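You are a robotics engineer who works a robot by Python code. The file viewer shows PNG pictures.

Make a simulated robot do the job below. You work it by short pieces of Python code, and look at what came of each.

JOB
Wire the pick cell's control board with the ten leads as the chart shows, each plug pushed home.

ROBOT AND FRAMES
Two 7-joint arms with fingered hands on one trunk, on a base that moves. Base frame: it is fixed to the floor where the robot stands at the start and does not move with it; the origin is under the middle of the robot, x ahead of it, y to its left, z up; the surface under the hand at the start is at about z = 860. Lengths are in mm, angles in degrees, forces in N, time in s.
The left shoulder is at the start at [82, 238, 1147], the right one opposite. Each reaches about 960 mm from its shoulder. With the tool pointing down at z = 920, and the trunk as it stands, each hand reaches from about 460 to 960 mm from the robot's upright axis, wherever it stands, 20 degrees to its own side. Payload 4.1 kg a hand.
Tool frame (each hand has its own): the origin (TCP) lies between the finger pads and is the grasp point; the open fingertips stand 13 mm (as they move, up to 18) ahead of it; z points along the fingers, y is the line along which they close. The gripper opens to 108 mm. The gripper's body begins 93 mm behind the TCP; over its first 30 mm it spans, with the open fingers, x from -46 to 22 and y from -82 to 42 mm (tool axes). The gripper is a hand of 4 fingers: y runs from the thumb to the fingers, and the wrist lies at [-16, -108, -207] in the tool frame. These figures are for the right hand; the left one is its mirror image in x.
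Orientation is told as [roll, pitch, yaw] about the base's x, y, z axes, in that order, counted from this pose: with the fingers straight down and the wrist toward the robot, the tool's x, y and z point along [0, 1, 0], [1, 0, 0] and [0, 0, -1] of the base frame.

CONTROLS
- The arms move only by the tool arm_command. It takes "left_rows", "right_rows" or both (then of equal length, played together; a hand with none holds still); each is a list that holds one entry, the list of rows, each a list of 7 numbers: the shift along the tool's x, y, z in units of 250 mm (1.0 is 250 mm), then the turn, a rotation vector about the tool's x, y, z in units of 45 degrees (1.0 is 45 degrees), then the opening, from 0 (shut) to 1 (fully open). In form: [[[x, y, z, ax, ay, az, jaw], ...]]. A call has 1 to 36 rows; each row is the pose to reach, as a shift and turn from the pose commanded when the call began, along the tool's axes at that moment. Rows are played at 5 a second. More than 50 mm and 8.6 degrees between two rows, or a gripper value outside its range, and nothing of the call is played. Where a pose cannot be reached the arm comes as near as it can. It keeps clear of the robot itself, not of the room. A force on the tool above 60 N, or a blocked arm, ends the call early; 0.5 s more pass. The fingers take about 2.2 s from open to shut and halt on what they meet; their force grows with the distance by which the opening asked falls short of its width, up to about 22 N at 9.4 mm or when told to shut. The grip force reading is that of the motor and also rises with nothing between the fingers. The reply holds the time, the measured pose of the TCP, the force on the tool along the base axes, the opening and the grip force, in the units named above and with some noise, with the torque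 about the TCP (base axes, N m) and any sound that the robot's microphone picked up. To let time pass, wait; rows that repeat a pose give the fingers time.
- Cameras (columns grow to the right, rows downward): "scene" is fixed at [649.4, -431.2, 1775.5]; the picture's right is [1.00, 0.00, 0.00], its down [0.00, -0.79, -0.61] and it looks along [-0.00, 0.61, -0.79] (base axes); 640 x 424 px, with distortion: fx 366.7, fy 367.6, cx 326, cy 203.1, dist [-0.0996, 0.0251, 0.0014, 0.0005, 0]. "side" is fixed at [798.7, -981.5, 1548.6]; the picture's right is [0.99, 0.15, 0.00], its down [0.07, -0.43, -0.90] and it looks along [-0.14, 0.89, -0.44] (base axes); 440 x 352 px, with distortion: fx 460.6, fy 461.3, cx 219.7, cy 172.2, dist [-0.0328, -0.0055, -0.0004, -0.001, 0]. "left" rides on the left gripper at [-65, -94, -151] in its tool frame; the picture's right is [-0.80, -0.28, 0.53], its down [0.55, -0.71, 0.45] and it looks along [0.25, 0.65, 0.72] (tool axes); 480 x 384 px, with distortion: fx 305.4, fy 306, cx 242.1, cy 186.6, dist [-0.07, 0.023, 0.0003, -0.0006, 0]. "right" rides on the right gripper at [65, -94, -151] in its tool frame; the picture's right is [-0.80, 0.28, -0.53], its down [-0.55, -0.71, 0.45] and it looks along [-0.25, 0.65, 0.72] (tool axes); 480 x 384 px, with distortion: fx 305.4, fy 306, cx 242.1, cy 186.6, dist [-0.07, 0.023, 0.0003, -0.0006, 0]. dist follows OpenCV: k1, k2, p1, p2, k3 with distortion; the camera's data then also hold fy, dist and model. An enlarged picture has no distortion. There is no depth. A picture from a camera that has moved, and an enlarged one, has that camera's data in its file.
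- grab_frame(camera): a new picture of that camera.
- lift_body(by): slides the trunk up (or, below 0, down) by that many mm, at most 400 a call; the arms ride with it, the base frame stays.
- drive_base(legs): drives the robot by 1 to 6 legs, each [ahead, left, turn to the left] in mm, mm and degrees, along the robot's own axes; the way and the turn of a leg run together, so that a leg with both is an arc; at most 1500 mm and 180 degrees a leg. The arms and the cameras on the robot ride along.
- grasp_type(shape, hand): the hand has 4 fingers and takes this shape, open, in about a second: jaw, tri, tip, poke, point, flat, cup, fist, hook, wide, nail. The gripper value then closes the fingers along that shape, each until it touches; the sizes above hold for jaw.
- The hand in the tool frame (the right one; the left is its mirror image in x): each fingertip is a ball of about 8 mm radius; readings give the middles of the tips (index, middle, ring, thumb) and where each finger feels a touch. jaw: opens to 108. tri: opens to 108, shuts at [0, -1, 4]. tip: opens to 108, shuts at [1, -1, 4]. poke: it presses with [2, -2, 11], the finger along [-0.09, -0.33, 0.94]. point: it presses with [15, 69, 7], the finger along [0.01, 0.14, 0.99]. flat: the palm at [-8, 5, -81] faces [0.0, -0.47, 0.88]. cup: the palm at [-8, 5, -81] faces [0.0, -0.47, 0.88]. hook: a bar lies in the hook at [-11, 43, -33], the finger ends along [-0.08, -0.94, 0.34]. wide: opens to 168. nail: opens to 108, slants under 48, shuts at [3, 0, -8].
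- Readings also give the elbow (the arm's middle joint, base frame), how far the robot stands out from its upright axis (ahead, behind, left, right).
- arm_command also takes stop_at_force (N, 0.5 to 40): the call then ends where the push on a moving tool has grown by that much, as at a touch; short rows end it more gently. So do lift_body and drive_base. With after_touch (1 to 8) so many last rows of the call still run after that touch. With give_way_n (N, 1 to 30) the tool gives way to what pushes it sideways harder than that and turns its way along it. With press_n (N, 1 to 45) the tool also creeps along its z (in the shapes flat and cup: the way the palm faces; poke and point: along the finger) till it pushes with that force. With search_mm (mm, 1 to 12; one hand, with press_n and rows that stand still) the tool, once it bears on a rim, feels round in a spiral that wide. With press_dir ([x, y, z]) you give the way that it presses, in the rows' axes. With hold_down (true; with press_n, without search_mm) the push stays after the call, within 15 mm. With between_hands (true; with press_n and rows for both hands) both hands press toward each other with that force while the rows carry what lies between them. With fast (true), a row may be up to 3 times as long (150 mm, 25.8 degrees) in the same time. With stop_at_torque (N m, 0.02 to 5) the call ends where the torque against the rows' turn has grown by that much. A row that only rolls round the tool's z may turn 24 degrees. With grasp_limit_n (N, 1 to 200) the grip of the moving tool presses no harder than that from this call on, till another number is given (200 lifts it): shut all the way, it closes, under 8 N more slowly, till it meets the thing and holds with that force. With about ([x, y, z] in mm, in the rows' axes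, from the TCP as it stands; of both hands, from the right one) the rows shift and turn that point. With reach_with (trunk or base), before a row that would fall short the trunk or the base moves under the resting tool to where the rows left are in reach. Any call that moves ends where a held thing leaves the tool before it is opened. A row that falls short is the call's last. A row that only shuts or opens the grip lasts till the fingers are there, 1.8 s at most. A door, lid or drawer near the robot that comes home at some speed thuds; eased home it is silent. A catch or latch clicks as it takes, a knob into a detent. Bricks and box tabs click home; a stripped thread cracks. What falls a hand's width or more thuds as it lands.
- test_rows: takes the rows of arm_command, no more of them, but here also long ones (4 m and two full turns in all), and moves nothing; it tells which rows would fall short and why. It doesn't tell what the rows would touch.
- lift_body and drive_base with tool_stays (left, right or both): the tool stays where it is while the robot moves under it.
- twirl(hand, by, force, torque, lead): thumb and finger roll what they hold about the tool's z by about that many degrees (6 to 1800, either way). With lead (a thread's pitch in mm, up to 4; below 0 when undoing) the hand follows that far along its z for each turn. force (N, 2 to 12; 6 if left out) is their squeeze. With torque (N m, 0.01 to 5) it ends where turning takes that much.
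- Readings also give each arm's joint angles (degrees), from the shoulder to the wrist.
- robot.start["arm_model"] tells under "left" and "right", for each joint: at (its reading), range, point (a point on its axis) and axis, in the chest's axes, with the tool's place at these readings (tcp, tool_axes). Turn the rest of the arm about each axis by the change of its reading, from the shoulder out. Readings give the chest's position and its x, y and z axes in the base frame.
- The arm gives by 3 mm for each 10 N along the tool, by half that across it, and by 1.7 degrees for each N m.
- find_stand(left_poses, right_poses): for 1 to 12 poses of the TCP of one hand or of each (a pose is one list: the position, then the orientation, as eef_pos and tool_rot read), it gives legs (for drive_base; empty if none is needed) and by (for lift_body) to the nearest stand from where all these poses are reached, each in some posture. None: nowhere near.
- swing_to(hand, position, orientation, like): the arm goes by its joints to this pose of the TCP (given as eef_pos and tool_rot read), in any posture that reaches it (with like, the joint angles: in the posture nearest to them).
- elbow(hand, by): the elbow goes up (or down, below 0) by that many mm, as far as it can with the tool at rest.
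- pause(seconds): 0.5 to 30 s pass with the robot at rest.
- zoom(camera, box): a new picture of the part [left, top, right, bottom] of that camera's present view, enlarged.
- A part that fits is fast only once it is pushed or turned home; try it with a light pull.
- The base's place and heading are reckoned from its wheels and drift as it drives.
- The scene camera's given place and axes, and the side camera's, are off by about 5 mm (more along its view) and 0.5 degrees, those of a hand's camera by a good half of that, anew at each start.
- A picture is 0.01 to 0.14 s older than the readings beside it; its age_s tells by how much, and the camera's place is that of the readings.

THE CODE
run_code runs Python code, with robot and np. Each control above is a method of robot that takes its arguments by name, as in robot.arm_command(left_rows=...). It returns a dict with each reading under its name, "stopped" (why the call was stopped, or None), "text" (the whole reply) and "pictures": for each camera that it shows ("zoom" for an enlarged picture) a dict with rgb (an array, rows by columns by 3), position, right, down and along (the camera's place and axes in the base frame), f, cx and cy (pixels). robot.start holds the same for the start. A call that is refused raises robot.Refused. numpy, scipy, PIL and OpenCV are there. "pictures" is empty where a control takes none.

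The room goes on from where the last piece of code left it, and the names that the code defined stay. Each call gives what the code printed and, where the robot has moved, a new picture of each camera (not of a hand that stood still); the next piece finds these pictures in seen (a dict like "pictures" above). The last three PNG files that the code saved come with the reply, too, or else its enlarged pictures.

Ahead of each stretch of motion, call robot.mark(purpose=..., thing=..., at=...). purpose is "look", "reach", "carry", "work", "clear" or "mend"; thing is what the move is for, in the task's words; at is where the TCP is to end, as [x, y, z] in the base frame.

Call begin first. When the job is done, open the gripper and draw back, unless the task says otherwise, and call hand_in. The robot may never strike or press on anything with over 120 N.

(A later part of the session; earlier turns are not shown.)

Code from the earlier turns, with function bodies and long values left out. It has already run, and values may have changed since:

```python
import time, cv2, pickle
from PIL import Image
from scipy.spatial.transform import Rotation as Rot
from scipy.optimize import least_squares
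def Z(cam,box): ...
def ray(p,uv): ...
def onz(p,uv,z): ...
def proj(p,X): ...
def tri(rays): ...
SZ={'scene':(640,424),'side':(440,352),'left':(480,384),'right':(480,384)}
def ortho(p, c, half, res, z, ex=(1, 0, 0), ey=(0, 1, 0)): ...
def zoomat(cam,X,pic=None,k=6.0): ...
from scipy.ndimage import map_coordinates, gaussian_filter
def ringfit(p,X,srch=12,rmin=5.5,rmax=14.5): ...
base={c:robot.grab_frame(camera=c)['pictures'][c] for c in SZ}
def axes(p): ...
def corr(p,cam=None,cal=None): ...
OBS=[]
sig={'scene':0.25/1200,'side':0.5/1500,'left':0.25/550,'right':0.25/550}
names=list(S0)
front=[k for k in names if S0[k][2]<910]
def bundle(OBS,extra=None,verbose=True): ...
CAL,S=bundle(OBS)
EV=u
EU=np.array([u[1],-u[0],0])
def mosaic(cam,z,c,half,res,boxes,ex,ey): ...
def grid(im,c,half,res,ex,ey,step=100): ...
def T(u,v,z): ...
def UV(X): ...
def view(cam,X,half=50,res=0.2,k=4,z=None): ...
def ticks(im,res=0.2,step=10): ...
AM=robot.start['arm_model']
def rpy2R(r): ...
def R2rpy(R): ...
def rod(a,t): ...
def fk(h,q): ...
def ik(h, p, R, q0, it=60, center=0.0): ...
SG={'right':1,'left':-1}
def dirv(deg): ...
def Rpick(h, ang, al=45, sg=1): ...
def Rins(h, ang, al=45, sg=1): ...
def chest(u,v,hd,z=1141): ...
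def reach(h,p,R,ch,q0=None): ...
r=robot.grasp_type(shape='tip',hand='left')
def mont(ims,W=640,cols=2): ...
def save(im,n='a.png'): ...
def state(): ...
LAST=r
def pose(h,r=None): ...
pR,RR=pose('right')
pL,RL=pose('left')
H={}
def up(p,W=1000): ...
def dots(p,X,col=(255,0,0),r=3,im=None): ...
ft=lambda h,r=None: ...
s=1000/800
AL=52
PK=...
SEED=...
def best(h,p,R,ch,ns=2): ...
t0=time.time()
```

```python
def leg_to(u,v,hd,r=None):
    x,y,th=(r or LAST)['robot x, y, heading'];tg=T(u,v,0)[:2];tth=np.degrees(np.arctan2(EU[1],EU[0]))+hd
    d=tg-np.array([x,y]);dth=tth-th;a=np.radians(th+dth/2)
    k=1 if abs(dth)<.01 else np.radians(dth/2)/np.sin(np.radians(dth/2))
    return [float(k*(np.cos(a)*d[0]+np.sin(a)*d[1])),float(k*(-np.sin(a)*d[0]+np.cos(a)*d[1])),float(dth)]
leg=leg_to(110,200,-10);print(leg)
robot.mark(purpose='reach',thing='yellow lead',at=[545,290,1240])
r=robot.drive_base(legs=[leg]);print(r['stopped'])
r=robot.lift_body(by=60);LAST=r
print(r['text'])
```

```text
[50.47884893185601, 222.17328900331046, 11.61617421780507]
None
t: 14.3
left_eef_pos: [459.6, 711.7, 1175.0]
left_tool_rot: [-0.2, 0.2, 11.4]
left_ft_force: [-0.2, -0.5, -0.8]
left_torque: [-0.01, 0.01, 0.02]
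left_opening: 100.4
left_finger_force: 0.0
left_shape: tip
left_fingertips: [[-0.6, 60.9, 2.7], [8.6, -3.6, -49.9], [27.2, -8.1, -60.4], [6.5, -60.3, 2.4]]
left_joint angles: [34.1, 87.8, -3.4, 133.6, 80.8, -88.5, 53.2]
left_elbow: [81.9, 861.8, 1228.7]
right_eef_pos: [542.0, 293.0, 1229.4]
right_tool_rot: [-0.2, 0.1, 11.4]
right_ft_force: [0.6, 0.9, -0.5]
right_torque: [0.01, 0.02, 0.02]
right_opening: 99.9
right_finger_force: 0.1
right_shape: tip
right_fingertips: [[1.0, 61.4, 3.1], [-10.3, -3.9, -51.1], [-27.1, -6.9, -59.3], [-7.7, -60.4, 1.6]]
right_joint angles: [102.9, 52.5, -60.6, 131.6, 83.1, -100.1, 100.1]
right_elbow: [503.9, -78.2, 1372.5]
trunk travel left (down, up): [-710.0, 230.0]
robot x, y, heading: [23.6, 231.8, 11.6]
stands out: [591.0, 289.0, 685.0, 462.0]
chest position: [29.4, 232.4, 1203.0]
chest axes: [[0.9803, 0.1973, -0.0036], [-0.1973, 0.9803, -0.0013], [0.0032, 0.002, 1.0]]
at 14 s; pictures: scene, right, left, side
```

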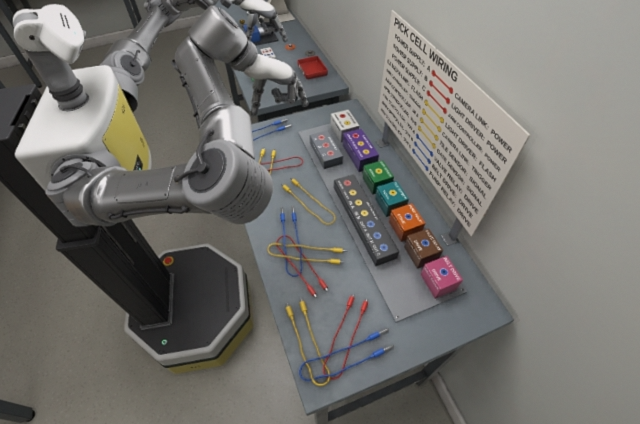

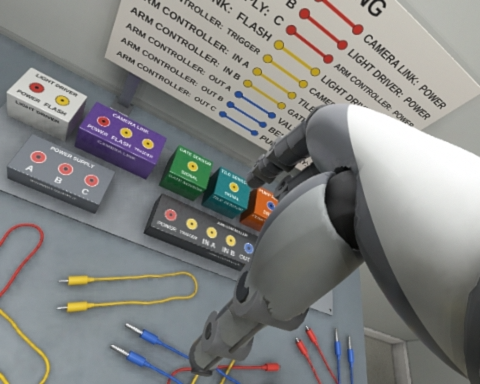

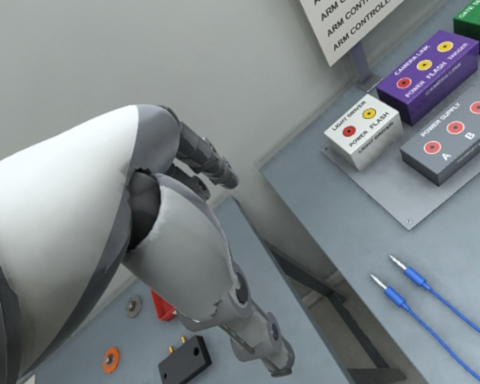

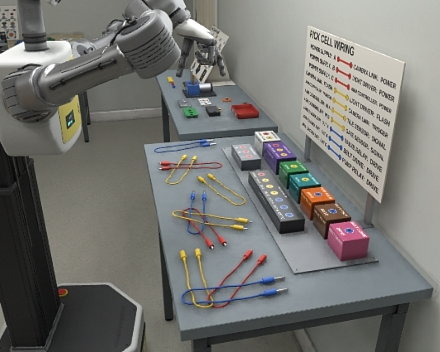

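```python
STAND=1; STC={0:np.zeros(3),1:np.array([23.6,231.8,0])}; STX={0:np.zeros(3),1:np.zeros(3)}
def stT(k=None,stx=None):
    k=STAND if k is None else k; x=(stx or STX)[k]; Rz=rod(np.array([0,0,1.]),np.radians(x[2])); c=STC[k]
    return Rz,c-Rz@c+np.array([x[0],x[1],0])
def B2W(p,R=None):
    Rz,t=stT();return (Rz@p+t) if R is None else (Rz@p+t,Rz@R)
def W2B(p,R=None):
    Rz,t=stT();return Rz.T@(p-t) if R is None else (Rz.T@(p-t),Rz.T@R)
def corr(p,cam=None):
    cam=cam or p['cam']; c=CAL[cam]; A=axes(p); o=np.array(p['position'],float)
    if cam in('left','right'): o,A=B2W(o,A)
    q=dict(p); q['position']=o+A@c[:3]; q['cam']=cam
    B=A@Rot.from_rotvec(np.radians(c[3:])).as_matrix()
    q['right'],q['down'],q['along']=B.T; return q
def G(cam): return corr(robot.grab_frame(camera=cam)['pictures'][cam],cam)
def zoomat(cam,X,pic=None,k=6.0):
    pic=pic or G(cam)
    if (np.array(X)-pic['position'])@pic['along']<30: return None
    Xc=np.linalg.solve(axes(pic),np.array(X)-pic['position'])
    if np.hypot(*(Xc[:2]/Xc[2]))>1.4: return None
    u,v=proj(pic,X); W,H=SZ[cam]; w,h=W/k,H/k
    if not(0<u<W and 0<v<H): return None
    l=min(max(u-w/2,0),W-w); t=min(max(v-h/2,0),H-h)
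    return Z(cam,[l,t,l+w,t+h])
def orth(A):
    U_,_,V_=np.linalg.svd(A);return U_@V_
SHOTS=[]
for cam in SZ:
    ob=[(k,d/d[2]) for c,k,o,A,d,s in OBS if c==cam]
    SHOTS.append(dict(cam=cam,st=0,o=np.array(base[cam]['position'],float),A=orth(axes(base[cam])),ob=ob))
USED=set()
def shot(cam,srch=6,keys=None,thr=0.06,add=True,verbose=True):
    g=G(cam);ob=[];os_=[];As=[];out={}
    for k in (keys or names):
        if k in USED: continue
        dist=np.linalg.norm(S[k]-g['position'])
        if (g['position'][2]-S[k][2])/dist<0.25: continue
        p=zoomat(cam,S[k],g,k=min(6,max(2.5,dist/60)))
        if p is None: continue
        q=corr(p);Y,f,t=ringfit(q,S[k],srch=srch)
        os_.append(p['position']);As.append(axes(p))
        if f<thr and t.min(axis=2).max()>0 and (t.sum(2)==0).mean()<0.02:
            d=np.linalg.solve(axes(q),Y-q['position']);ob.append((k,d/d[2]));out[k]=Y-S[k]
    if verbose: print(cam,{k:tuple(np.round(UV(v)[:2],1).tolist()) for k,v in out.items()})
    if ob and add:
        SHOTS.append(dict(cam=cam,st=STAND,o=np.mean(os_,0),A=orth(np.mean(As,0)),ob=ob))
    return out
from scipy.sparse import lil_matrix
def BA(verbose=True):
    global CAL,S,STX
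    hs=[i for i,s in enumerate(SHOTS) if s['cam'] in('left','right')];ns=len(STC)-1
    n0=26+2*len(names);n1=n0+3*ns
    idx={k:i for i,k in enumerate(names)};isf=np.array([k in front for k in names])
    pre=[(np.array([idx[k] for k,d in s['ob']]),np.array([d[:2] for k,d in s['ob']])) for s in SHOTS]
    def res(x):
        cal={c:x[6*i:6*i+6] for i,c in enumerate(SZ)}
        pts=np.c_[x[26:n0].reshape(-1,2),np.where(isf,x[24],x[25])]
        stx={0:np.zeros(3)};stx.update({k+1:x[n0+3*k:n0+3*k+3] for k in range(ns)})
        Rs={c:Rot.from_rotvec(np.radians(cal[c][3:])).as_matrix() for c in SZ};ST={k:stT(k,stx) for k in stx}
        r=[]
        for i,s in enumerate(SHOTS):
            cam=s['cam'];o,A=s['o'],s['A'];c=cal[cam];Rc=Rs[cam];tc=c[:3];sg=sig[cam]
            if i in hs:
                Rz,t=ST[s['st']];o=Rz@o+t;A=Rz@A;j=n1+6*hs.index(i);nz=x[j:j+6]
                tc=tc+nz[:3];w=np.radians(nz[3:]);Rc=Rc@np.array([[1,-w[2],w[1]],[w[2],1,-w[0]],[-w[1],w[0],1]])
                r.append(nz/np.array([.35,.35,.35,.05,.05,.05]))
            v=((pts[pre[i][0]]-o)@A-tc)@Rc
            if i in hs: sg=(0.1/np.linalg.norm(v,axis=1)+1e-4)[:,None]
            else: sg=sg*0.6
            r.append(((v[:,:2]/v[:,2:]-pre[i][1])/sg).ravel())
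        for c in SZ:
            sp=np.array([4,4,7,.35,.35,.35]) if c in('scene','side') else np.array([2.2,2.2,3.5,.25,.25,.25])
            r.append(cal[c]/sp)
        for k in range(1,ns+1): r.append((stx[k]-stx[k-1])/np.array([8,8,.8]))
        if ZOBS: r.append(np.array([(x[24+w]-z)/s_ for w,z,s_ in ZOBS]))
        return np.concatenate(r)
    x0=np.r_[np.concatenate([CAL[c] for c in SZ]),S['PS_A'][2],S['BELT'][2],np.concatenate([S[k][:2] for k in names]),np.concatenate([STX[k+1] for k in range(ns)]),np.zeros(6*len(hs))]
    o=least_squares(res,x0,loss='soft_l1',f_scale=2.0,max_nfev=25);x=o.x
    CAL={c:x[6*i:6*i+6].copy() for i,c in enumerate(SZ)}
    S={k:np.array([x[26+2*i],x[27+2*i],x[24] if k in front else x[25]]) for i,k in enumerate(names)}
    for k in range(ns): STX[k+1]=x[n0+3*k:n0+3*k+3].copy()
    if verbose:
        sd=np.sqrt(np.diag(np.linalg.inv(o.jac.T@o.jac)))
        print('rms %.2f'%np.sqrt((o.fun**2).mean()),'z',x[24:26],sd[24],'pitch %.3f'%(np.linalg.norm(S['AC_P']-S['OUT_C'])/6))
        for i,c in enumerate(SZ): print(c,CAL[c],sd[6*i:6*i+6])
        print('stand',STX[STAND],sd[n1-3:n1]);print('last shot noise',x[-6:])
ZOBS=[]
shot('right',10);shot('left',10)
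t0=time.time();BA();print(time.time()-t0)
```

```text
right {'PS_A': (-2.5, -4.4), 'PS_B': (-2.3, -4.4), 'PS_C': (-2.2, -4.3), 'LD_P': (-2.4, -4.9), 'LD_F': (-2.3, -4.8), 'CL_P': (-2.5, -4.7), 'CL_F': (-2.3, -4.4), 'CL_T': (-2.2, -4.4), 'GATE': (-2.2, -4.6), 'TILE': (-2.0, -4.9), 'AC_P': (-2.5, -4.3), 'AC_T': (-2.4, -4.4), 'IN_A': (-2.4, -4.6), 'IN_B': (-2.4, -4.8), 'OUT_A': (-2.6, -4.8)}
left {'PS_A': (-0.0, -4.3), 'PS_B': (-0.1, -4.6), 'LD_P': (0.6, -5.0), 'LD_F': (0.5, -5.1), 'CL_P': (0.1, -5.2), 'CL_F': (-0.0, -5.0), 'CL_T': (-0.1, -5.2)}
rms 0.38 z [902.55 922.89] 2.73955379771049 pitch 42.122
scene [ 2.3  -4.4   2.17 -0.03  0.44 -0.08] [2.32 2.26 3.43 0.08 0.13 0.13]
side [-0.97  3.73  2.31  0.1   0.03 -0.07] [2.73 2.49 5.03 0.06 0.12 0.15]
left [-2.27 -0.42  0.87  0.11 -0.05 -0.1 ] [1.95 1.8  2.16 0.14 0.13 0.1 ]
right [ 1.11  3.08  0.01  0.11  0.24 -0.18] [1.69 1.8  2.01 0.14 0.11 0.11]
stand [0.85 1.69 0.21] [0.99 1.83 0.08]
last shot noise [ 0.12  0.2  -0.05 -0.04  0.02 -0.  ]
0.641209602355957
at 26 s; pictures: 172_zoom.png, 173_zoom.png, 174_zoom.png
```

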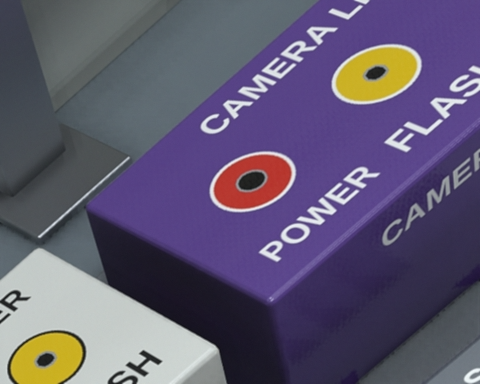

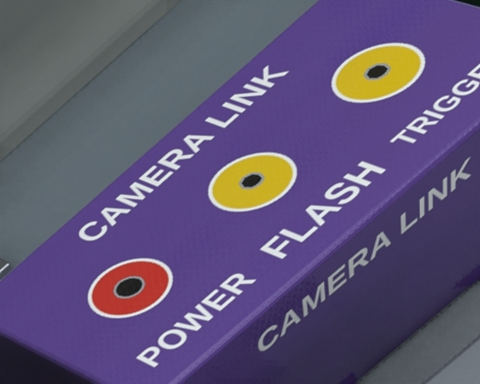

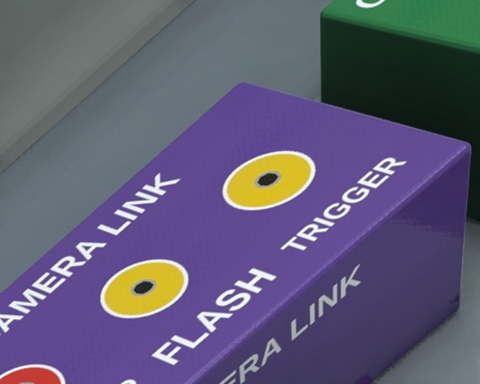

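```python
from scipy.ndimage import distance_transform_edt as edt
def cmask(rgb,col):
    hsv=cv2.cvtColor(cv2.GaussianBlur(rgb,(0,0),0.8),cv2.COLOR_RGB2HSV).astype(float);h,s,v=hsv[...,0]*2,hsv[...,1]/255,hsv[...,2]/255
    if col=='Y': m=(h>35)&(h<66)&(s>0.42)&(v>0.16)
    if col=='R': m=((h<14)|(h>345))&(s>0.42)&(v>0.12)
    if col=='B': m=(h>208)&(h<235)&(s>0.46)&(v>0.12)
    return m
def sdf(m): return gaussian_filter(np.where(m,-(edt(m)-.5),edt(~m)-.5),1.0)
PIN={'Y':(12,1.75),'R':(8,2.75),'B':(28,3.15)};PR,PH=6.5,13.0
def silpts(c,a,o,R=None,Hh=None):
    R=R or PR;Hh=Hh or PH
    w=c-o;w/=np.linalg.norm(w);n=np.cross(a,w);n/=np.linalg.norm(n);m=np.cross(n,a)
    pts=[c+a*s+sg*R*n for s in np.linspace(-Hh+1,Hh-1,13) for sg in(1,-1)]
    for e in(1,-1):
        ce=c+e*Hh*a;we=ce-o;we/=np.linalg.norm(we);far=1 if e*(a@we)<0 else -1
        for t in np.radians([-75,-65,-55,-45,45,55,65,75]): pts.append(ce+R*(np.sin(t)*n+far*np.cos(t)*m))
    for s in(2.5,4,5.5,7,8.3):
        for sg in(1,-1): pts.append(c-a*(Hh+s)+sg*(3.7-1.2*s/9)*n)
    return np.array(pts)
def fitplug(pics,col,c0,a0,zfix=None,prior=None,dims=False,mask=None):
    D=[sdf(cmask(p['rgb'],col)) for p in pics]
    a0=a0/np.linalg.norm(a0);e1=np.cross([0.01,0.02,1.],a0) if abs(a0[2])<.9 else np.cross([1.,0,0],a0);e1/=np.linalg.norm(e1);e2=np.cross(a0,e1)
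    def un(x):
        a=a0+x[3]/30*e1+x[4]/30*e2;return c0+x[:3],a/np.linalg.norm(a)
    def res(x):
        c,a=un(x);r=[]
        for p,d in zip(pics,D):
            X=silpts(c,a,p['position'],PR+(x[5] if dims else 0),PH+(x[6] if dims else 0));uv=proj(p,X);mm=((c-p['position'])@p['along'])/p['f']
            r.append(map_coordinates(d,[uv[:,1],uv[:,0]],order=1,mode='nearest')*mm)
        if zfix is not None: r.append(np.array([(c[2]-zfix),a[2]*20]) *5)
        if prior is not None: r.append(prior(c,a))
        return np.concatenate(r)
    x=np.zeros(7 if dims else 5)
    for fs in(3,1,.3): x=least_squares(res,x,loss='cauchy',f_scale=fs,diff_step=None,x_scale=1.0,jac=lambda x:np.array([(res(x+.05*e)-res(x-.05*e))/.1 for e in np.eye(len(x))]).T,max_nfev=40).x
    c,a=un(x);r=res(x)[:52*len(pics)].reshape(len(pics),-1)
    return c,a,(np.abs(r)<0.5).mean(1),x[5:]
def drawplug(p,c,a,col,crop=45,W=400):
    q=up(p,p['rgb'].shape[1]*2);im=dots(q,silpts(c,a,p['position']),(0,255,0),2);im=dots(q,[c+a*(PH+PIN[col][0])],(255,0,255),3,im)
    u,v=proj(q,c);hw=int(crop*q['f']/((c-p['position'])@p['along']))
    return cv2.resize(cv2.getRectSubPix(im,(2*hw,2*hw),(float(u),float(v))),(W,W),interpolation=cv2.INTER_AREA)
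def zp(cam,X,mm=60):
    g=G(cam);d=(X-g['position'])@g['along'];k=min(6,max(1.5,SZ[cam][1]/(2*mm*g['f']/d)))
    p=zoomat(cam,X,g,k);return None if p is None else corr(p)
def ang(a): return float(np.degrees(np.arctan2(a@EV,a@EU)))
ims=[]
for (u,v,an,col) in [(652,140,112,'Y'),(617,127,112,'Y'),(605,8,78,'B')]:
    c0=T(u,v,866.5);pics=[zp(cm,c0) for cm in('right','scene','side')]
    c,a,q,d=fitplug(pics,col,c0,dirv(an),dims=True);print(UV(c),ang(a),a[2],q,d)
    ims+=[drawplug(p,c,a,col) for p in pics]
save(mont(ims,400,3))
```

```text
[653.74 138.53 862.57] 112.08859673757203 0.028730980588611673 [0.96 0.88 0.81] [-0.03 -0.42]
[618.54 124.28 862.88] 111.92349832547197 0.008818791709740493 [0.98 0.85 0.83] [-0.11 -0.3 ]
[605.63   7.3  862.56] 78.36104914430102 0.016620875604632067 [1.   0.9  0.81] [-0.27 -0.3 ]
at 33 s; pictures: a.png
```

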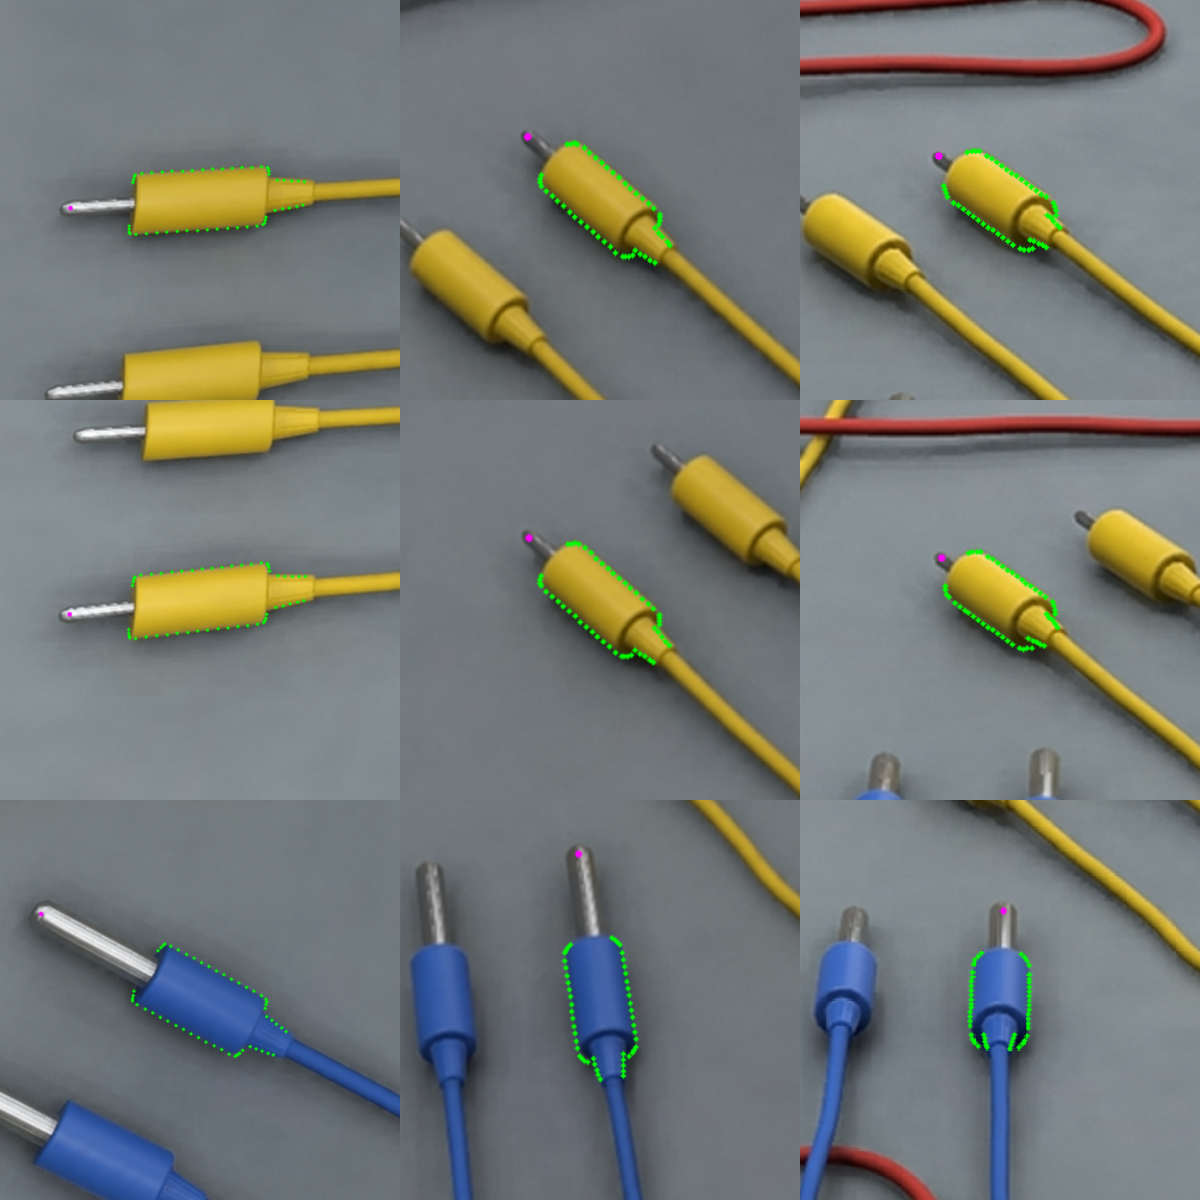

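```python
PH=12.7;PIN={'Y':(14,1.75),'R':(9,2.75),'B':(30,3.15)}
from scipy.interpolate import PchipInterpolator
from scipy.spatial.transform import Slerp
OPEN={'left':1.0,'right':1.0}
def pw(h,r=None): return B2W(*pose(h,r))
def path(h,wps,v=45,w=8.0,start=None,ease=True,o0=None):
    # wps: list of (p,R,open) in the world; returns list of (p,R,open)
    p0,Rs=start or pw(h);o=OPEN[h] if o0 is None else o0
    ps=[p0];Rr=[Rs];os_=[o]
    for x in wps:
        ps.append(np.array(x[0],float));Rr.append(x[1] if x[1] is not None else Rr[-1]);os_.append(x[2] if len(x)>2 and x[2] is not None else os_[-1])
    cost=[max(np.linalg.norm(ps[i+1]-ps[i])/v,np.degrees(Rot.from_matrix(Rr[i].T@Rr[i+1]).magnitude())/w,0.3) for i in range(len(ps)-1)]
    s=np.r_[0,np.cumsum(cost)]
    fp=PchipInterpolator(s,np.array(ps)) if len(ps)>2 else (lambda t:ps[0]+np.multiply.outer(t/s[-1],ps[1]-ps[0]))
    fr=Slerp(s,Rot.from_matrix(Rr))
    tt=np.linspace(0,s[-1],600);pp=fp(tt);rr=fr(tt)
    dc=np.maximum(np.linalg.norm(np.diff(pp,axis=0),axis=1)/v,np.degrees((rr[:-1].inv()*rr[1:]).magnitude())/w)+1e-6
    cc=np.r_[0,np.cumsum(dc)]
    for n in range(1,200):
        st=np.ones(n)
        if ease and n>=4: st[0]=.5;st[-1]=.3;st[-2]=.7
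        if st.sum()>=cc[-1]:break
    t=np.clip(np.interp(np.cumsum(st)/st.sum()*cc[-1],cc,tt),0,s[-1])
    return [(p,R,float(oo)) for p,R,oo in zip(fp(t),fr(t).as_matrix(),np.interp(t,s,os_))]
def torows(h,pl,start=None):
    p0,Rs=start or pw(h)
    return [[*map(float,Rs.T@(p-p0)/250),*map(float,np.degrees(Rot.from_matrix(Rs.T@R).as_rotvec())/45),float(o)] for p,R,o in pl]
def test(h,pl):
    if len(pl)>36: pl=[pl[int(round(i))] for i in np.linspace(0,len(pl)-1,36)]
    return robot.test_rows(**{h+'_rows':[torows(h,pl)]})['text']
def rep(h,r=None):
    r=r or LAST;p,R=pw(h,r)
    s='%s t=%.1f uvz=%s F=%s open=%.1f ff=%.1f q=%s stop=%s'%(h,r['t'],UV(p),np.array(r[h+'_ft_force']),r[h+'_opening'],r[h+'_finger_force'],np.round(r[h+'_joint angles']).astype(int).tolist(),r['stopped'])
    ex=[l for l in r['text'].split('\n') if not any(l.startswith(k) for k in ('t:','left_eef','right_eef','left_tool','right_tool','left_ft_force:','right_ft_force:','left_torque','right_torque','left_open','right_open','left_finger_f','right_finger_f','left_shape','right_shape','left_fingertips','right_fingertips','left_joint','right_joint','left_elbow','right_elbow','trunk travel','robot x','stands out','chest '))]
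    print(s,'|',' ; '.join(ex))
def play(h,pl,**kw):
    global LAST
    while pl:
        part,pl=pl[:36],pl[36:]
        r=robot.arm_command(**{h+'_rows':[torows(h,part)]},**kw);LAST=r;OPEN[h]=part[-1][2]
        if r['stopped']: break
    rep(h);return r
def mark(purpose,thing,p): robot.mark(purpose=purpose,thing=thing,at=[float(x) for x in W2B(np.array(p,float))])
ZP=864.0
c1=T(653.7,138.5,ZP);Rg=Rpick('right',112,AL);pre=c1+[0,0,1.5]-Rg[:,2]*55
p0,Rs=pw('right')
pl=path('right',[(pre-Rg[:,2]*50+[0,0,20],Rg,0.24),(pre,Rg,0.24)]);print(len(pl),test('right',pl))
Ri=Rins('right',-20,AL)
pl2=pl+path('right',[(c1+[0,0,60],Rg),(S['AC_T']+[0,0,90],Ri),(S['AC_T']+[0,0,15],Ri)],start=pl[-1][:2]);print(len(pl2),test('right',pl2))
def chestW(r=None):
    r=r or LAST;return B2W(np.array(r['chest position']),orth(np.array(r['chest axes']).T))
def sim(h,pl,q=None,ch=None,every=4):
    c,A=ch or chestW();q=LAST[h+'_joint angles'] if q is None else q
    for i,(p,R,o) in enumerate(pl):
        q,e,mg,pt=ik(h,A.T@(p-c),A.T@R,q,it=14,center=0.1)
        if i%every==0 or i==len(pl)-1 or e>3: print(i,np.round(q).astype(int),'err %.0f mg %.0f'%(e,mg),'elbow',np.round(UV(A@pt[3]+c)),'wrist',np.round(UV(A@pt[5]+c)))
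    return q
sim('right',pl2);save(np.zeros((8,8,3),np.uint8))
```

```text
10 every row is in reach
right fingertips at the last pose, as now bent (base frame): [[622.0, 382.0, 909.0], [603.0, 307.0, 945.0], [613.0, 290.0, 941.0], [537.0, 293.0, 905.0]]
27 every row is in reach
right fingertips at the last pose, as now bent (base frame): [[740.0, 348.0, 917.0], [705.0, 283.0, 959.0], [709.0, 279.0, 978.0], [747.0, 226.0, 923.0]]
0 [102  55 -65 131  81 -92  98] err 0 mg 13 elbow [ 435. -266. 1370.] wrist [ 516.   64. 1419.]
4 [ 75  61 -69 127  66 -54  79] err 0 mg 17 elbow [ 403. -337. 1227.] wrist [ 591.  -51. 1244.]
8 [ 58  53 -71 116  66 -33  59] err 0 mg 28 elbow [ 396. -325. 1114.] wrist [ 622.  -70. 1072.]
12 [ 60  49 -70 121  53 -42  62] err 0 mg 23 elbow [ 415. -307. 1111.] wrist [ 602.  -20. 1107.]
16 [ 68  52 -74 120  47 -46  43] err 0 mg 24 elbow [ 429. -309. 1162.] wrist [ 616.  -22. 1155.]
20 [ 70  54 -78 115  35 -43  22] err 0 mg 29 elbow [ 425. -315. 1178.] wrist [ 630.  -43. 1160.]
24 [ 63  52 -79 111  13 -40  10] err 0 mg 33 elbow [ 412. -316. 1131.] wrist [ 617.  -47. 1101.]
26 [ 57  49 -78 108   8 -38   9] err 0 mg 36 elbow [ 405. -309. 1094.] wrist [ 617.  -47. 1058.]
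at 36 s; pictures: scene, side, a.png
```

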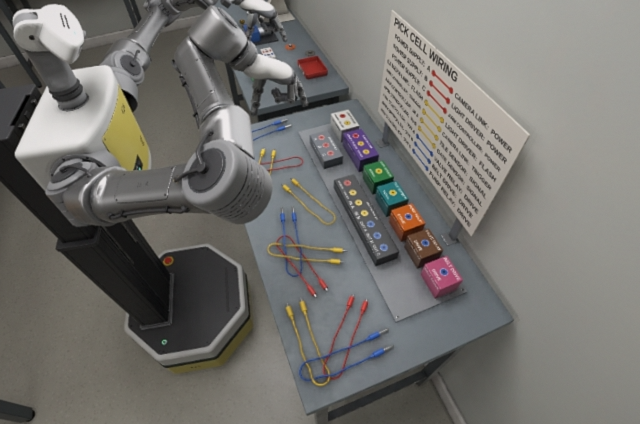

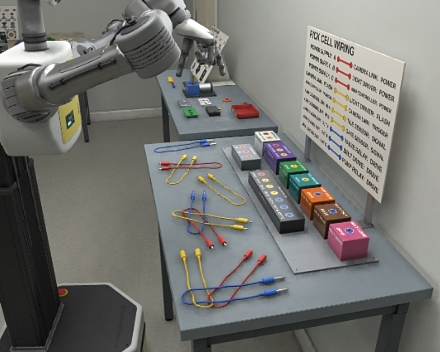

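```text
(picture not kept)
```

```python
pl=path('right',[(pre-Rg[:,2]*50+[0,0,20],Rg,0.24),(pre,Rg,0.24)],v=38)
mark('reach','yellow lead, first plug',pre)
r=play('right',pl)
print(r['right_fingertips'],pw('right')[0]-pre,np.degrees(Rot.from_matrix(Rg.T@pw('right')[1]).as_rotvec()))
```

```text
right t=39.5 uvz=[666.32 105.31 910.9 ] F=[ 0.1 -0.3 -0.5] open=25.4 ff=0.0 q=[53, 50, -65, 117, 64, -38, 57] stop=None | right joints allow a turn about the tool's z of: [180.0, -10.0]
[[0.3, 20.3, 3.4], [-8.7, -4.4, -50.7], [-27.1, -7.9, -59.0], [-1.4, -21.0, 2.9]] [ 0.6  -1.7   2.06] [ 0.08 -0.1   0.07]
at 40 s; pictures: scene, right, side
```

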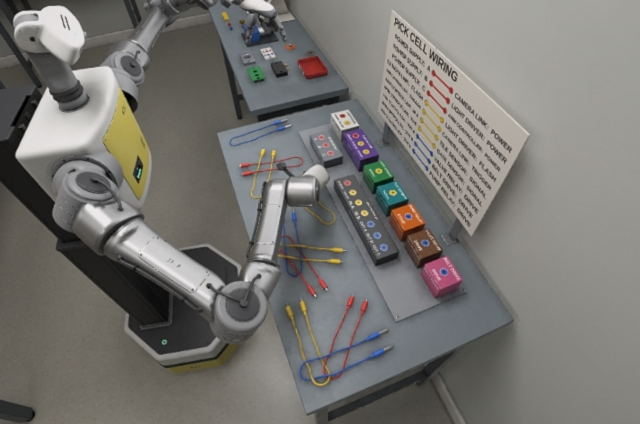

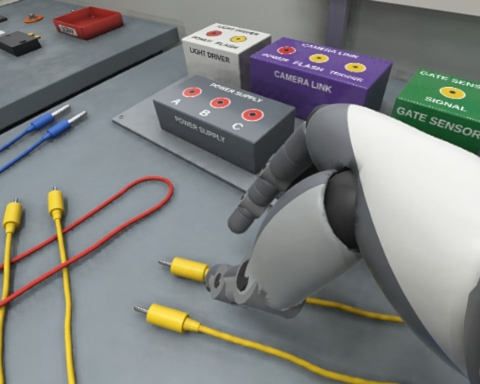

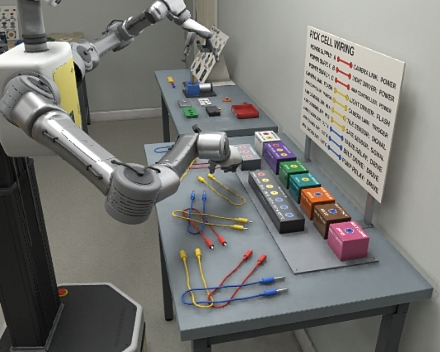

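```python
shot('right',8,thr=0.1);BA()
pics=[zp(cm,c1,40) for cm in('right','side','scene')]
c,a,q,d=fitplug(pics[:2],'Y',c1,dirv(112));print(UV(c),ang(a),a[2],q)
ims=[drawplug(p,c,a,'Y') for p in pics]
g=G('right');print('cam now',W2B(g['position']), (np.array(robot.grab_frame(camera='right')['pictures']['right']['position'])-seen['right']['position']))
def ftw(h,r=None):
    p,R=pw(h,r);return p+np.array((r or LAST)[h+'_fingertips'])@R.T
f=ftw('right');p=up(zp('right',(f[0]+f[3])/2,45),800);save(dots(p,f[[0,3]]),'b.png')
save(mont(ims,400,3))
```

```text
right {'PS_A': (-2.7, 3.3), 'PS_B': (-2.8, 3.1), 'PS_C': (-2.9, 3.0), 'LD_P': (-2.8, 2.6), 'LD_F': (-3.1, 2.5), 'CL_P': (-3.3, 2.5), 'CL_F': (-3.4, 2.6), 'CL_T': (-3.6, 2.5), 'GATE': (-3.9, 2.7)}
rms 0.42 z [904.16 924.18] 1.4379262757422504 pitch 42.145
scene [ 2.12 -5.46  0.03 -0.06  0.24 -0.08] [1.88 1.77 3.22 0.08 0.09 0.11]
side [-0.94  1.65  1.19  0.09 -0.13  0.02] [2.38 1.79 4.43 0.05 0.1  0.11]
left [-2.23  0.31 -3.36 -0.07  0.05 -0.17] [1.51 1.36 1.07 0.11 0.1  0.08]
right [ 3.25  4.   -3.4   0.03  0.09 -0.35] [1.17 1.75 0.94 0.07 0.09 0.09]
stand [0.29 2.94 0.19] [0.86 1.38 0.07]
last shot noise [ 0.18 -0.12  0.01  0.03  0.01 -0.  ]
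[648.92 139.82 864.83] 110.39387838980473 -0.03425459745711246 [0.83 0.69]
cam now [ 542.23  237.55 1069.65] [0.1 0.1 0. ]
at 49 s; pictures: b.png, a.png
```

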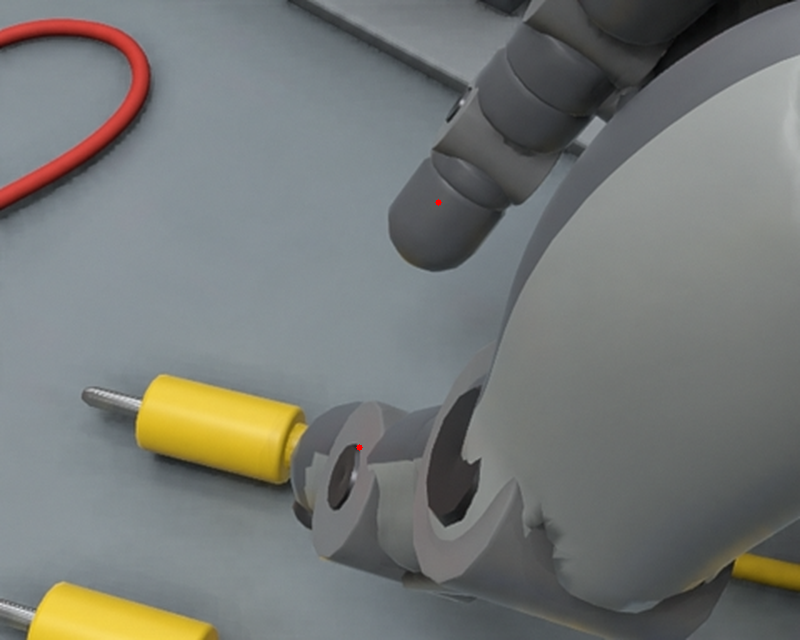

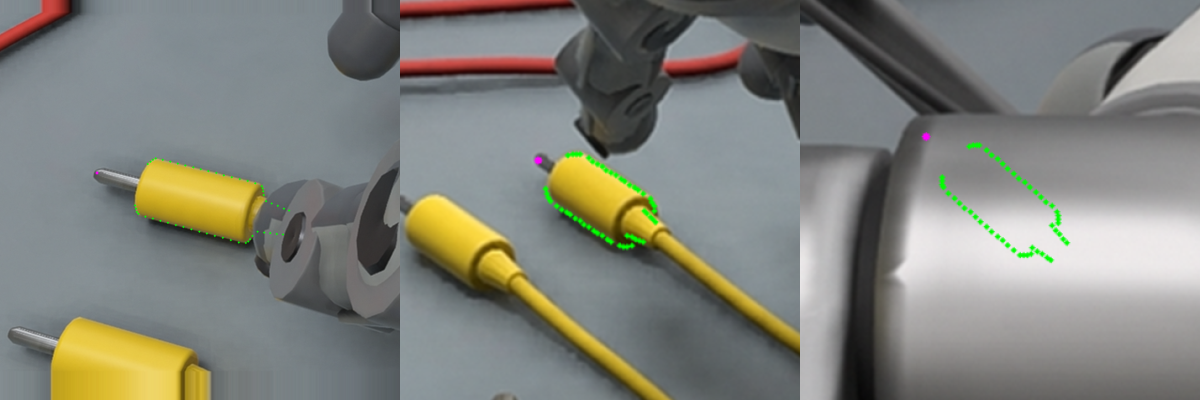

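```python
PC={'right':np.array([-0.5,-0.3,5.5]),'left':np.array([0.5,-0.3,5.5])}
c1=c.copy();Rg=Rpick('right',111.5,AL);d1=dirv(111.5)
tg=c1-2.0*d1+[0,0,1.5]-Rg@PC['right'];print(UV(tg))
mark('reach','yellow lead, first plug',tg)
r=play('right',path('right',[(tg+[0,0,14]-4*d1,Rg,0.21),(tg+[0,0,5],Rg,0.21)],v=14))
print(pw('right')[0]-tg,r['right_fingertips'])
p0=pw('right')[0]
pl=[(np.r_[tg[:2],p0[2]-k],Rg,0.21) for k in np.arange(1,11.1,1.0)]
r=play('right',pl,stop_at_force=2.0)
print(pw('right')[0]-tg,r['right_fingertips'])
f=ftw('right');save(mont([dots(up(zp('right',c1,35),800),f[[0,3]]),dots(up(zp('side',c1,35),800),f[[0,3]])],700))
```

```text
[651.03 135.28 870.97]
right t=50.8 uvz=[649.17 136.6  874.7 ] F=[-0.4 -0.1  0. ] open=23.5 ff=0.1 q=[48, 46, -66, 117, 54, -39, 62] stop=None | right joints allow a turn about the tool's z of: [130.0, -20.0]
[-2.22  0.55  3.73] [[0.6, 19.0, 4.8], [-8.7, -4.4, -50.7], [-27.1, -7.9, -59.0], [-1.3, -20.5, 3.0]]
right t=52.5 uvz=[650.33 137.11 874.3 ] F=[-1.6  0.  -0.3] open=23.4 ff=0.0 q=[48, 45, -66, 117, 54, -39, 62] stop=stopped in row 5 (right hand): the force on the tool changed by as much as was asked; the commanded pose now lies on the row's line, as far along as the tool got | right joints allow a turn about the tool's z of: [130.0, -20.0] ; stopped in row 5 (right hand): the force on the tool changed by as much as was asked; the commanded pose now lies on the row's line, as far along as the tool got
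[-1.32  1.45  3.33] [[0.6, 19.0, 4.8], [-8.7, -4.4, -50.7], [-27.1, -7.9, -59.0], [-1.3, -20.5, 3.0]]
at 54 s; pictures: scene, right, side, a.png
```

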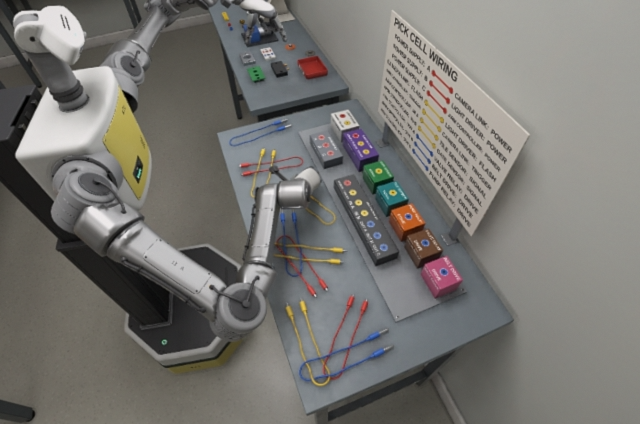

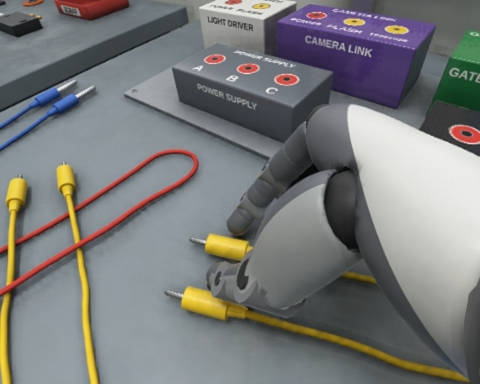

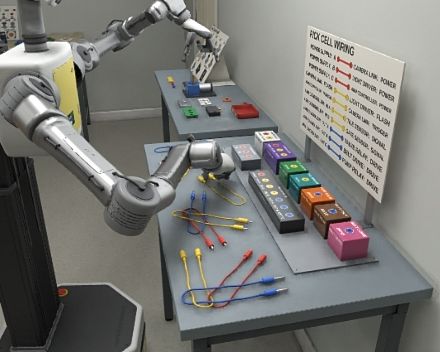

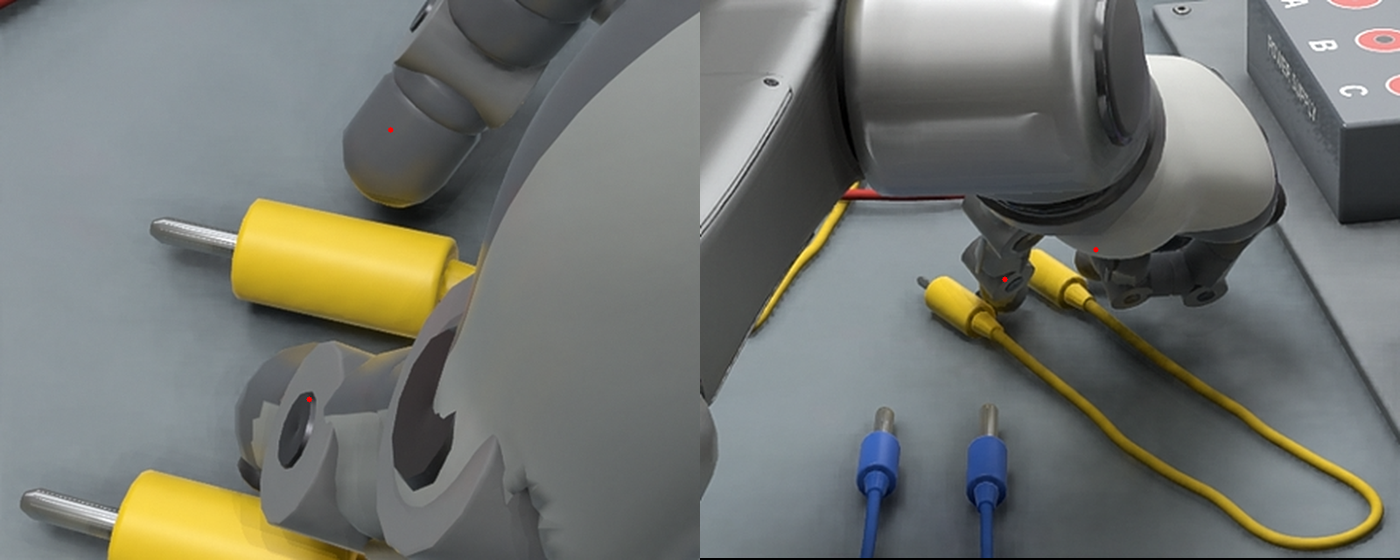

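```python
p0,Rs=pw('right')
r=robot.arm_command(right_rows=[[[0,0,0,0,0,0,0.0]]]);LAST=r;OPEN['right']=0.0
print(r['text'])
f=ftw('right');save(mont([dots(up(zp('right',c1,35),800),f[[0,3]]),dots(up(zp('side',c1,35),800),f[[0,3]])],700))
```

```text
t: 57.1
left_eef_pos: [460.0, 711.7, 1175.1]
left_tool_rot: [-0.2, 0.1, 11.4]
left_ft_force: [-0.1, -0.3, -1.0]
left_mean force: [-0.11, -0.22, -0.03]
left_torque: [0.02, -0.01, -0.01]
left_opening: 100.4
left_finger_force: 0.0
left_shape: tip
left_fingertips: [[-0.6, 60.9, 2.7], [8.6, -3.6, -49.9], [27.2, -8.1, -60.4], [6.5, -60.3, 2.4]]
left_joint angles: [34.5, 87.9, -3.4, 133.3, 81.0, -88.6, 53.1]
left_elbow: [85.3, 860.4, 1227.8]
right_eef_pos: [556.2, 359.0, 878.0]
right_tool_rot: [38.1, 0.0, 42.6]
right_ft_force: [-0.5, -0.1, 8.7]
right_mean force: [0.09, 0.1, 2.05]
right_torque: [-0.02, 0.04, -0.04]
right_opening: 3.9
right_finger_force: 20.9
right_shape: tip
right_fingertips: [[1.8, 2.3, 2.8], [-9.0, -3.6, -55.7], [-26.8, -8.3, -65.3], [1.3, -7.5, 1.6]]
right_touch: [[-1.9, 1.7, 9.3], -, -, [-2.7, -7.1, 7.1]]
right_joint angles: [48.1, 45.5, -65.7, 116.9, 54.3, -38.9, 61.7]
right_elbow: [466.7, -144.2, 1043.4]
right joints allow a turn about the tool's z of: [130.0, -20.0]
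trunk travel left (down, up): [-708.0, 232.0]
robot x, y, heading: [23.6, 231.9, 11.6]
stands out: [627.0, 289.0, 684.0, 521.0]
chest position: [29.3, 230.4, 1201.0]
chest axes: [[0.9803, 0.1973, -0.0025], [-0.1973, 0.9803, -0.0011], [0.0022, 0.0016, 1.0]]
at 58 s; pictures: scene, right, side, a.png
```

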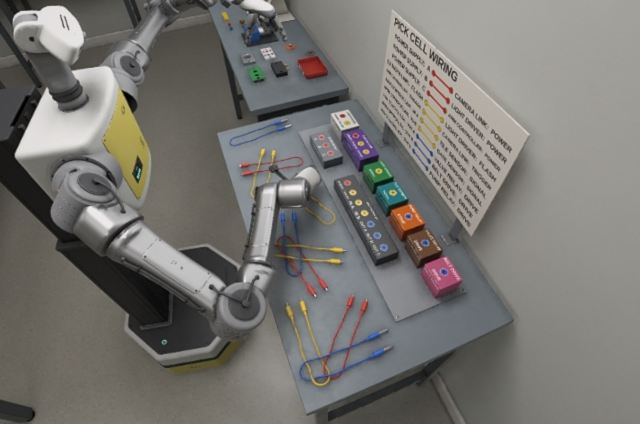

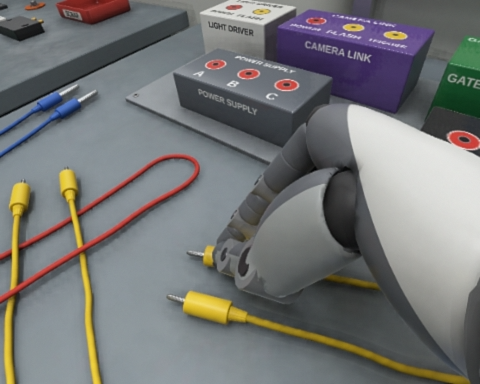

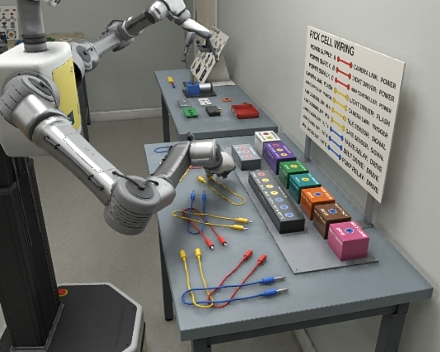

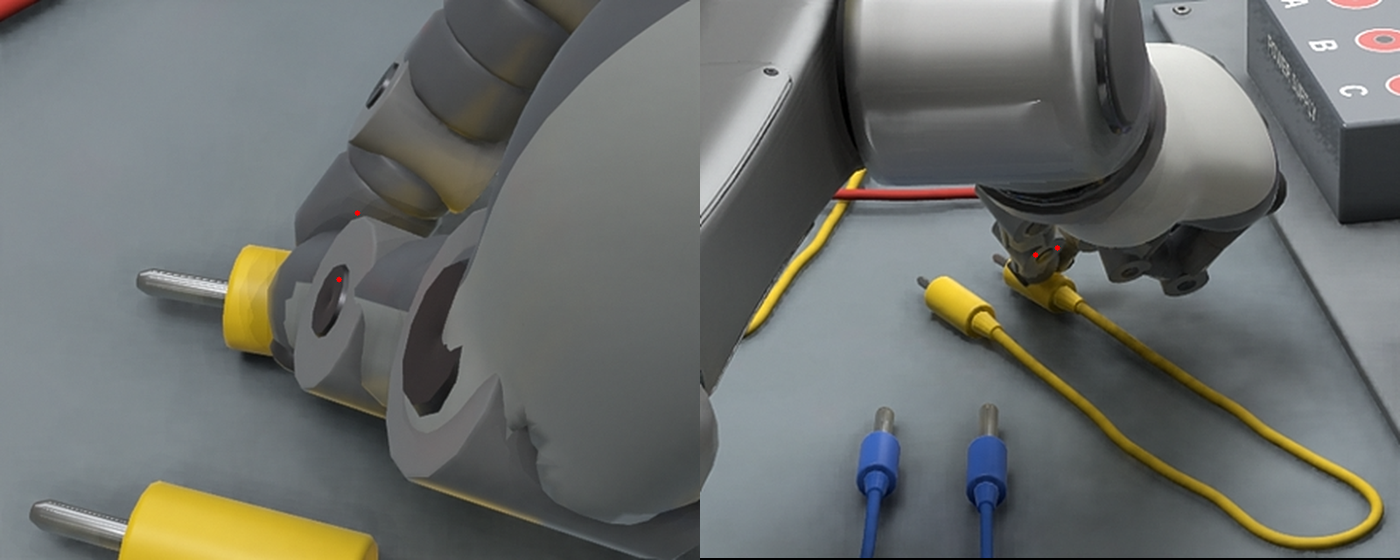

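```python
mark('mend','yellow lead, first plug',tg)
p0,Rs=pw('right');upv=Rs.T@np.array([0,0,1.])
r=robot.arm_command(right_rows=[[[*map(float,upv*4/250),0,0,0,0.08],[*map(float,upv*5/250),0,0,0,0.2],[*map(float,upv*5/250),0,0,0,0.2]]]);LAST=r;OPEN['right']=0.2
rep('right');print(r['right_fingertips'])
pics=[zp(cm,c1,40) for cm in('right','side')]
c,a,q,d=fitplug(pics,'Y',c1,dirv(112));print(UV(c),ang(a),a[2],q)
p0,Rs=pw('right');print('plug in tool',Rs.T@(c-p0),Rs.T@a)
f=ftw('right');save(mont([dots(up(zp('right',c1,35),800),f[[0,3]]),dots(up(zp('side',c1,35),800),f[[0,3]])]+[drawplug(p,c,a,'Y') for p in pics],600))
```

```text
right t=59.9 uvz=[651.26 135.36 879.  ] F=[-0.2 -0.6  0.1] open=23.2 ff=0.0 q=[48, 46, -66, 117, 54, -39, 62] stop=None | right joints allow a turn about the tool's z of: [130.0, -20.0]
[[-0.1, 17.6, 3.8], [-9.3, -3.3, -50.1], [-26.7, -8.2, -59.7], [-1.9, -20.4, 3.1]]
[646.66 140.71 862.06] 115.95334913982815 0.01147469599866393 [0.54 0.58]
plug in tool [-5.15 -2.26 17.46] [ 0.79 -0.08  0.6 ]
at 63 s; pictures: scene, right, side, a.png
```

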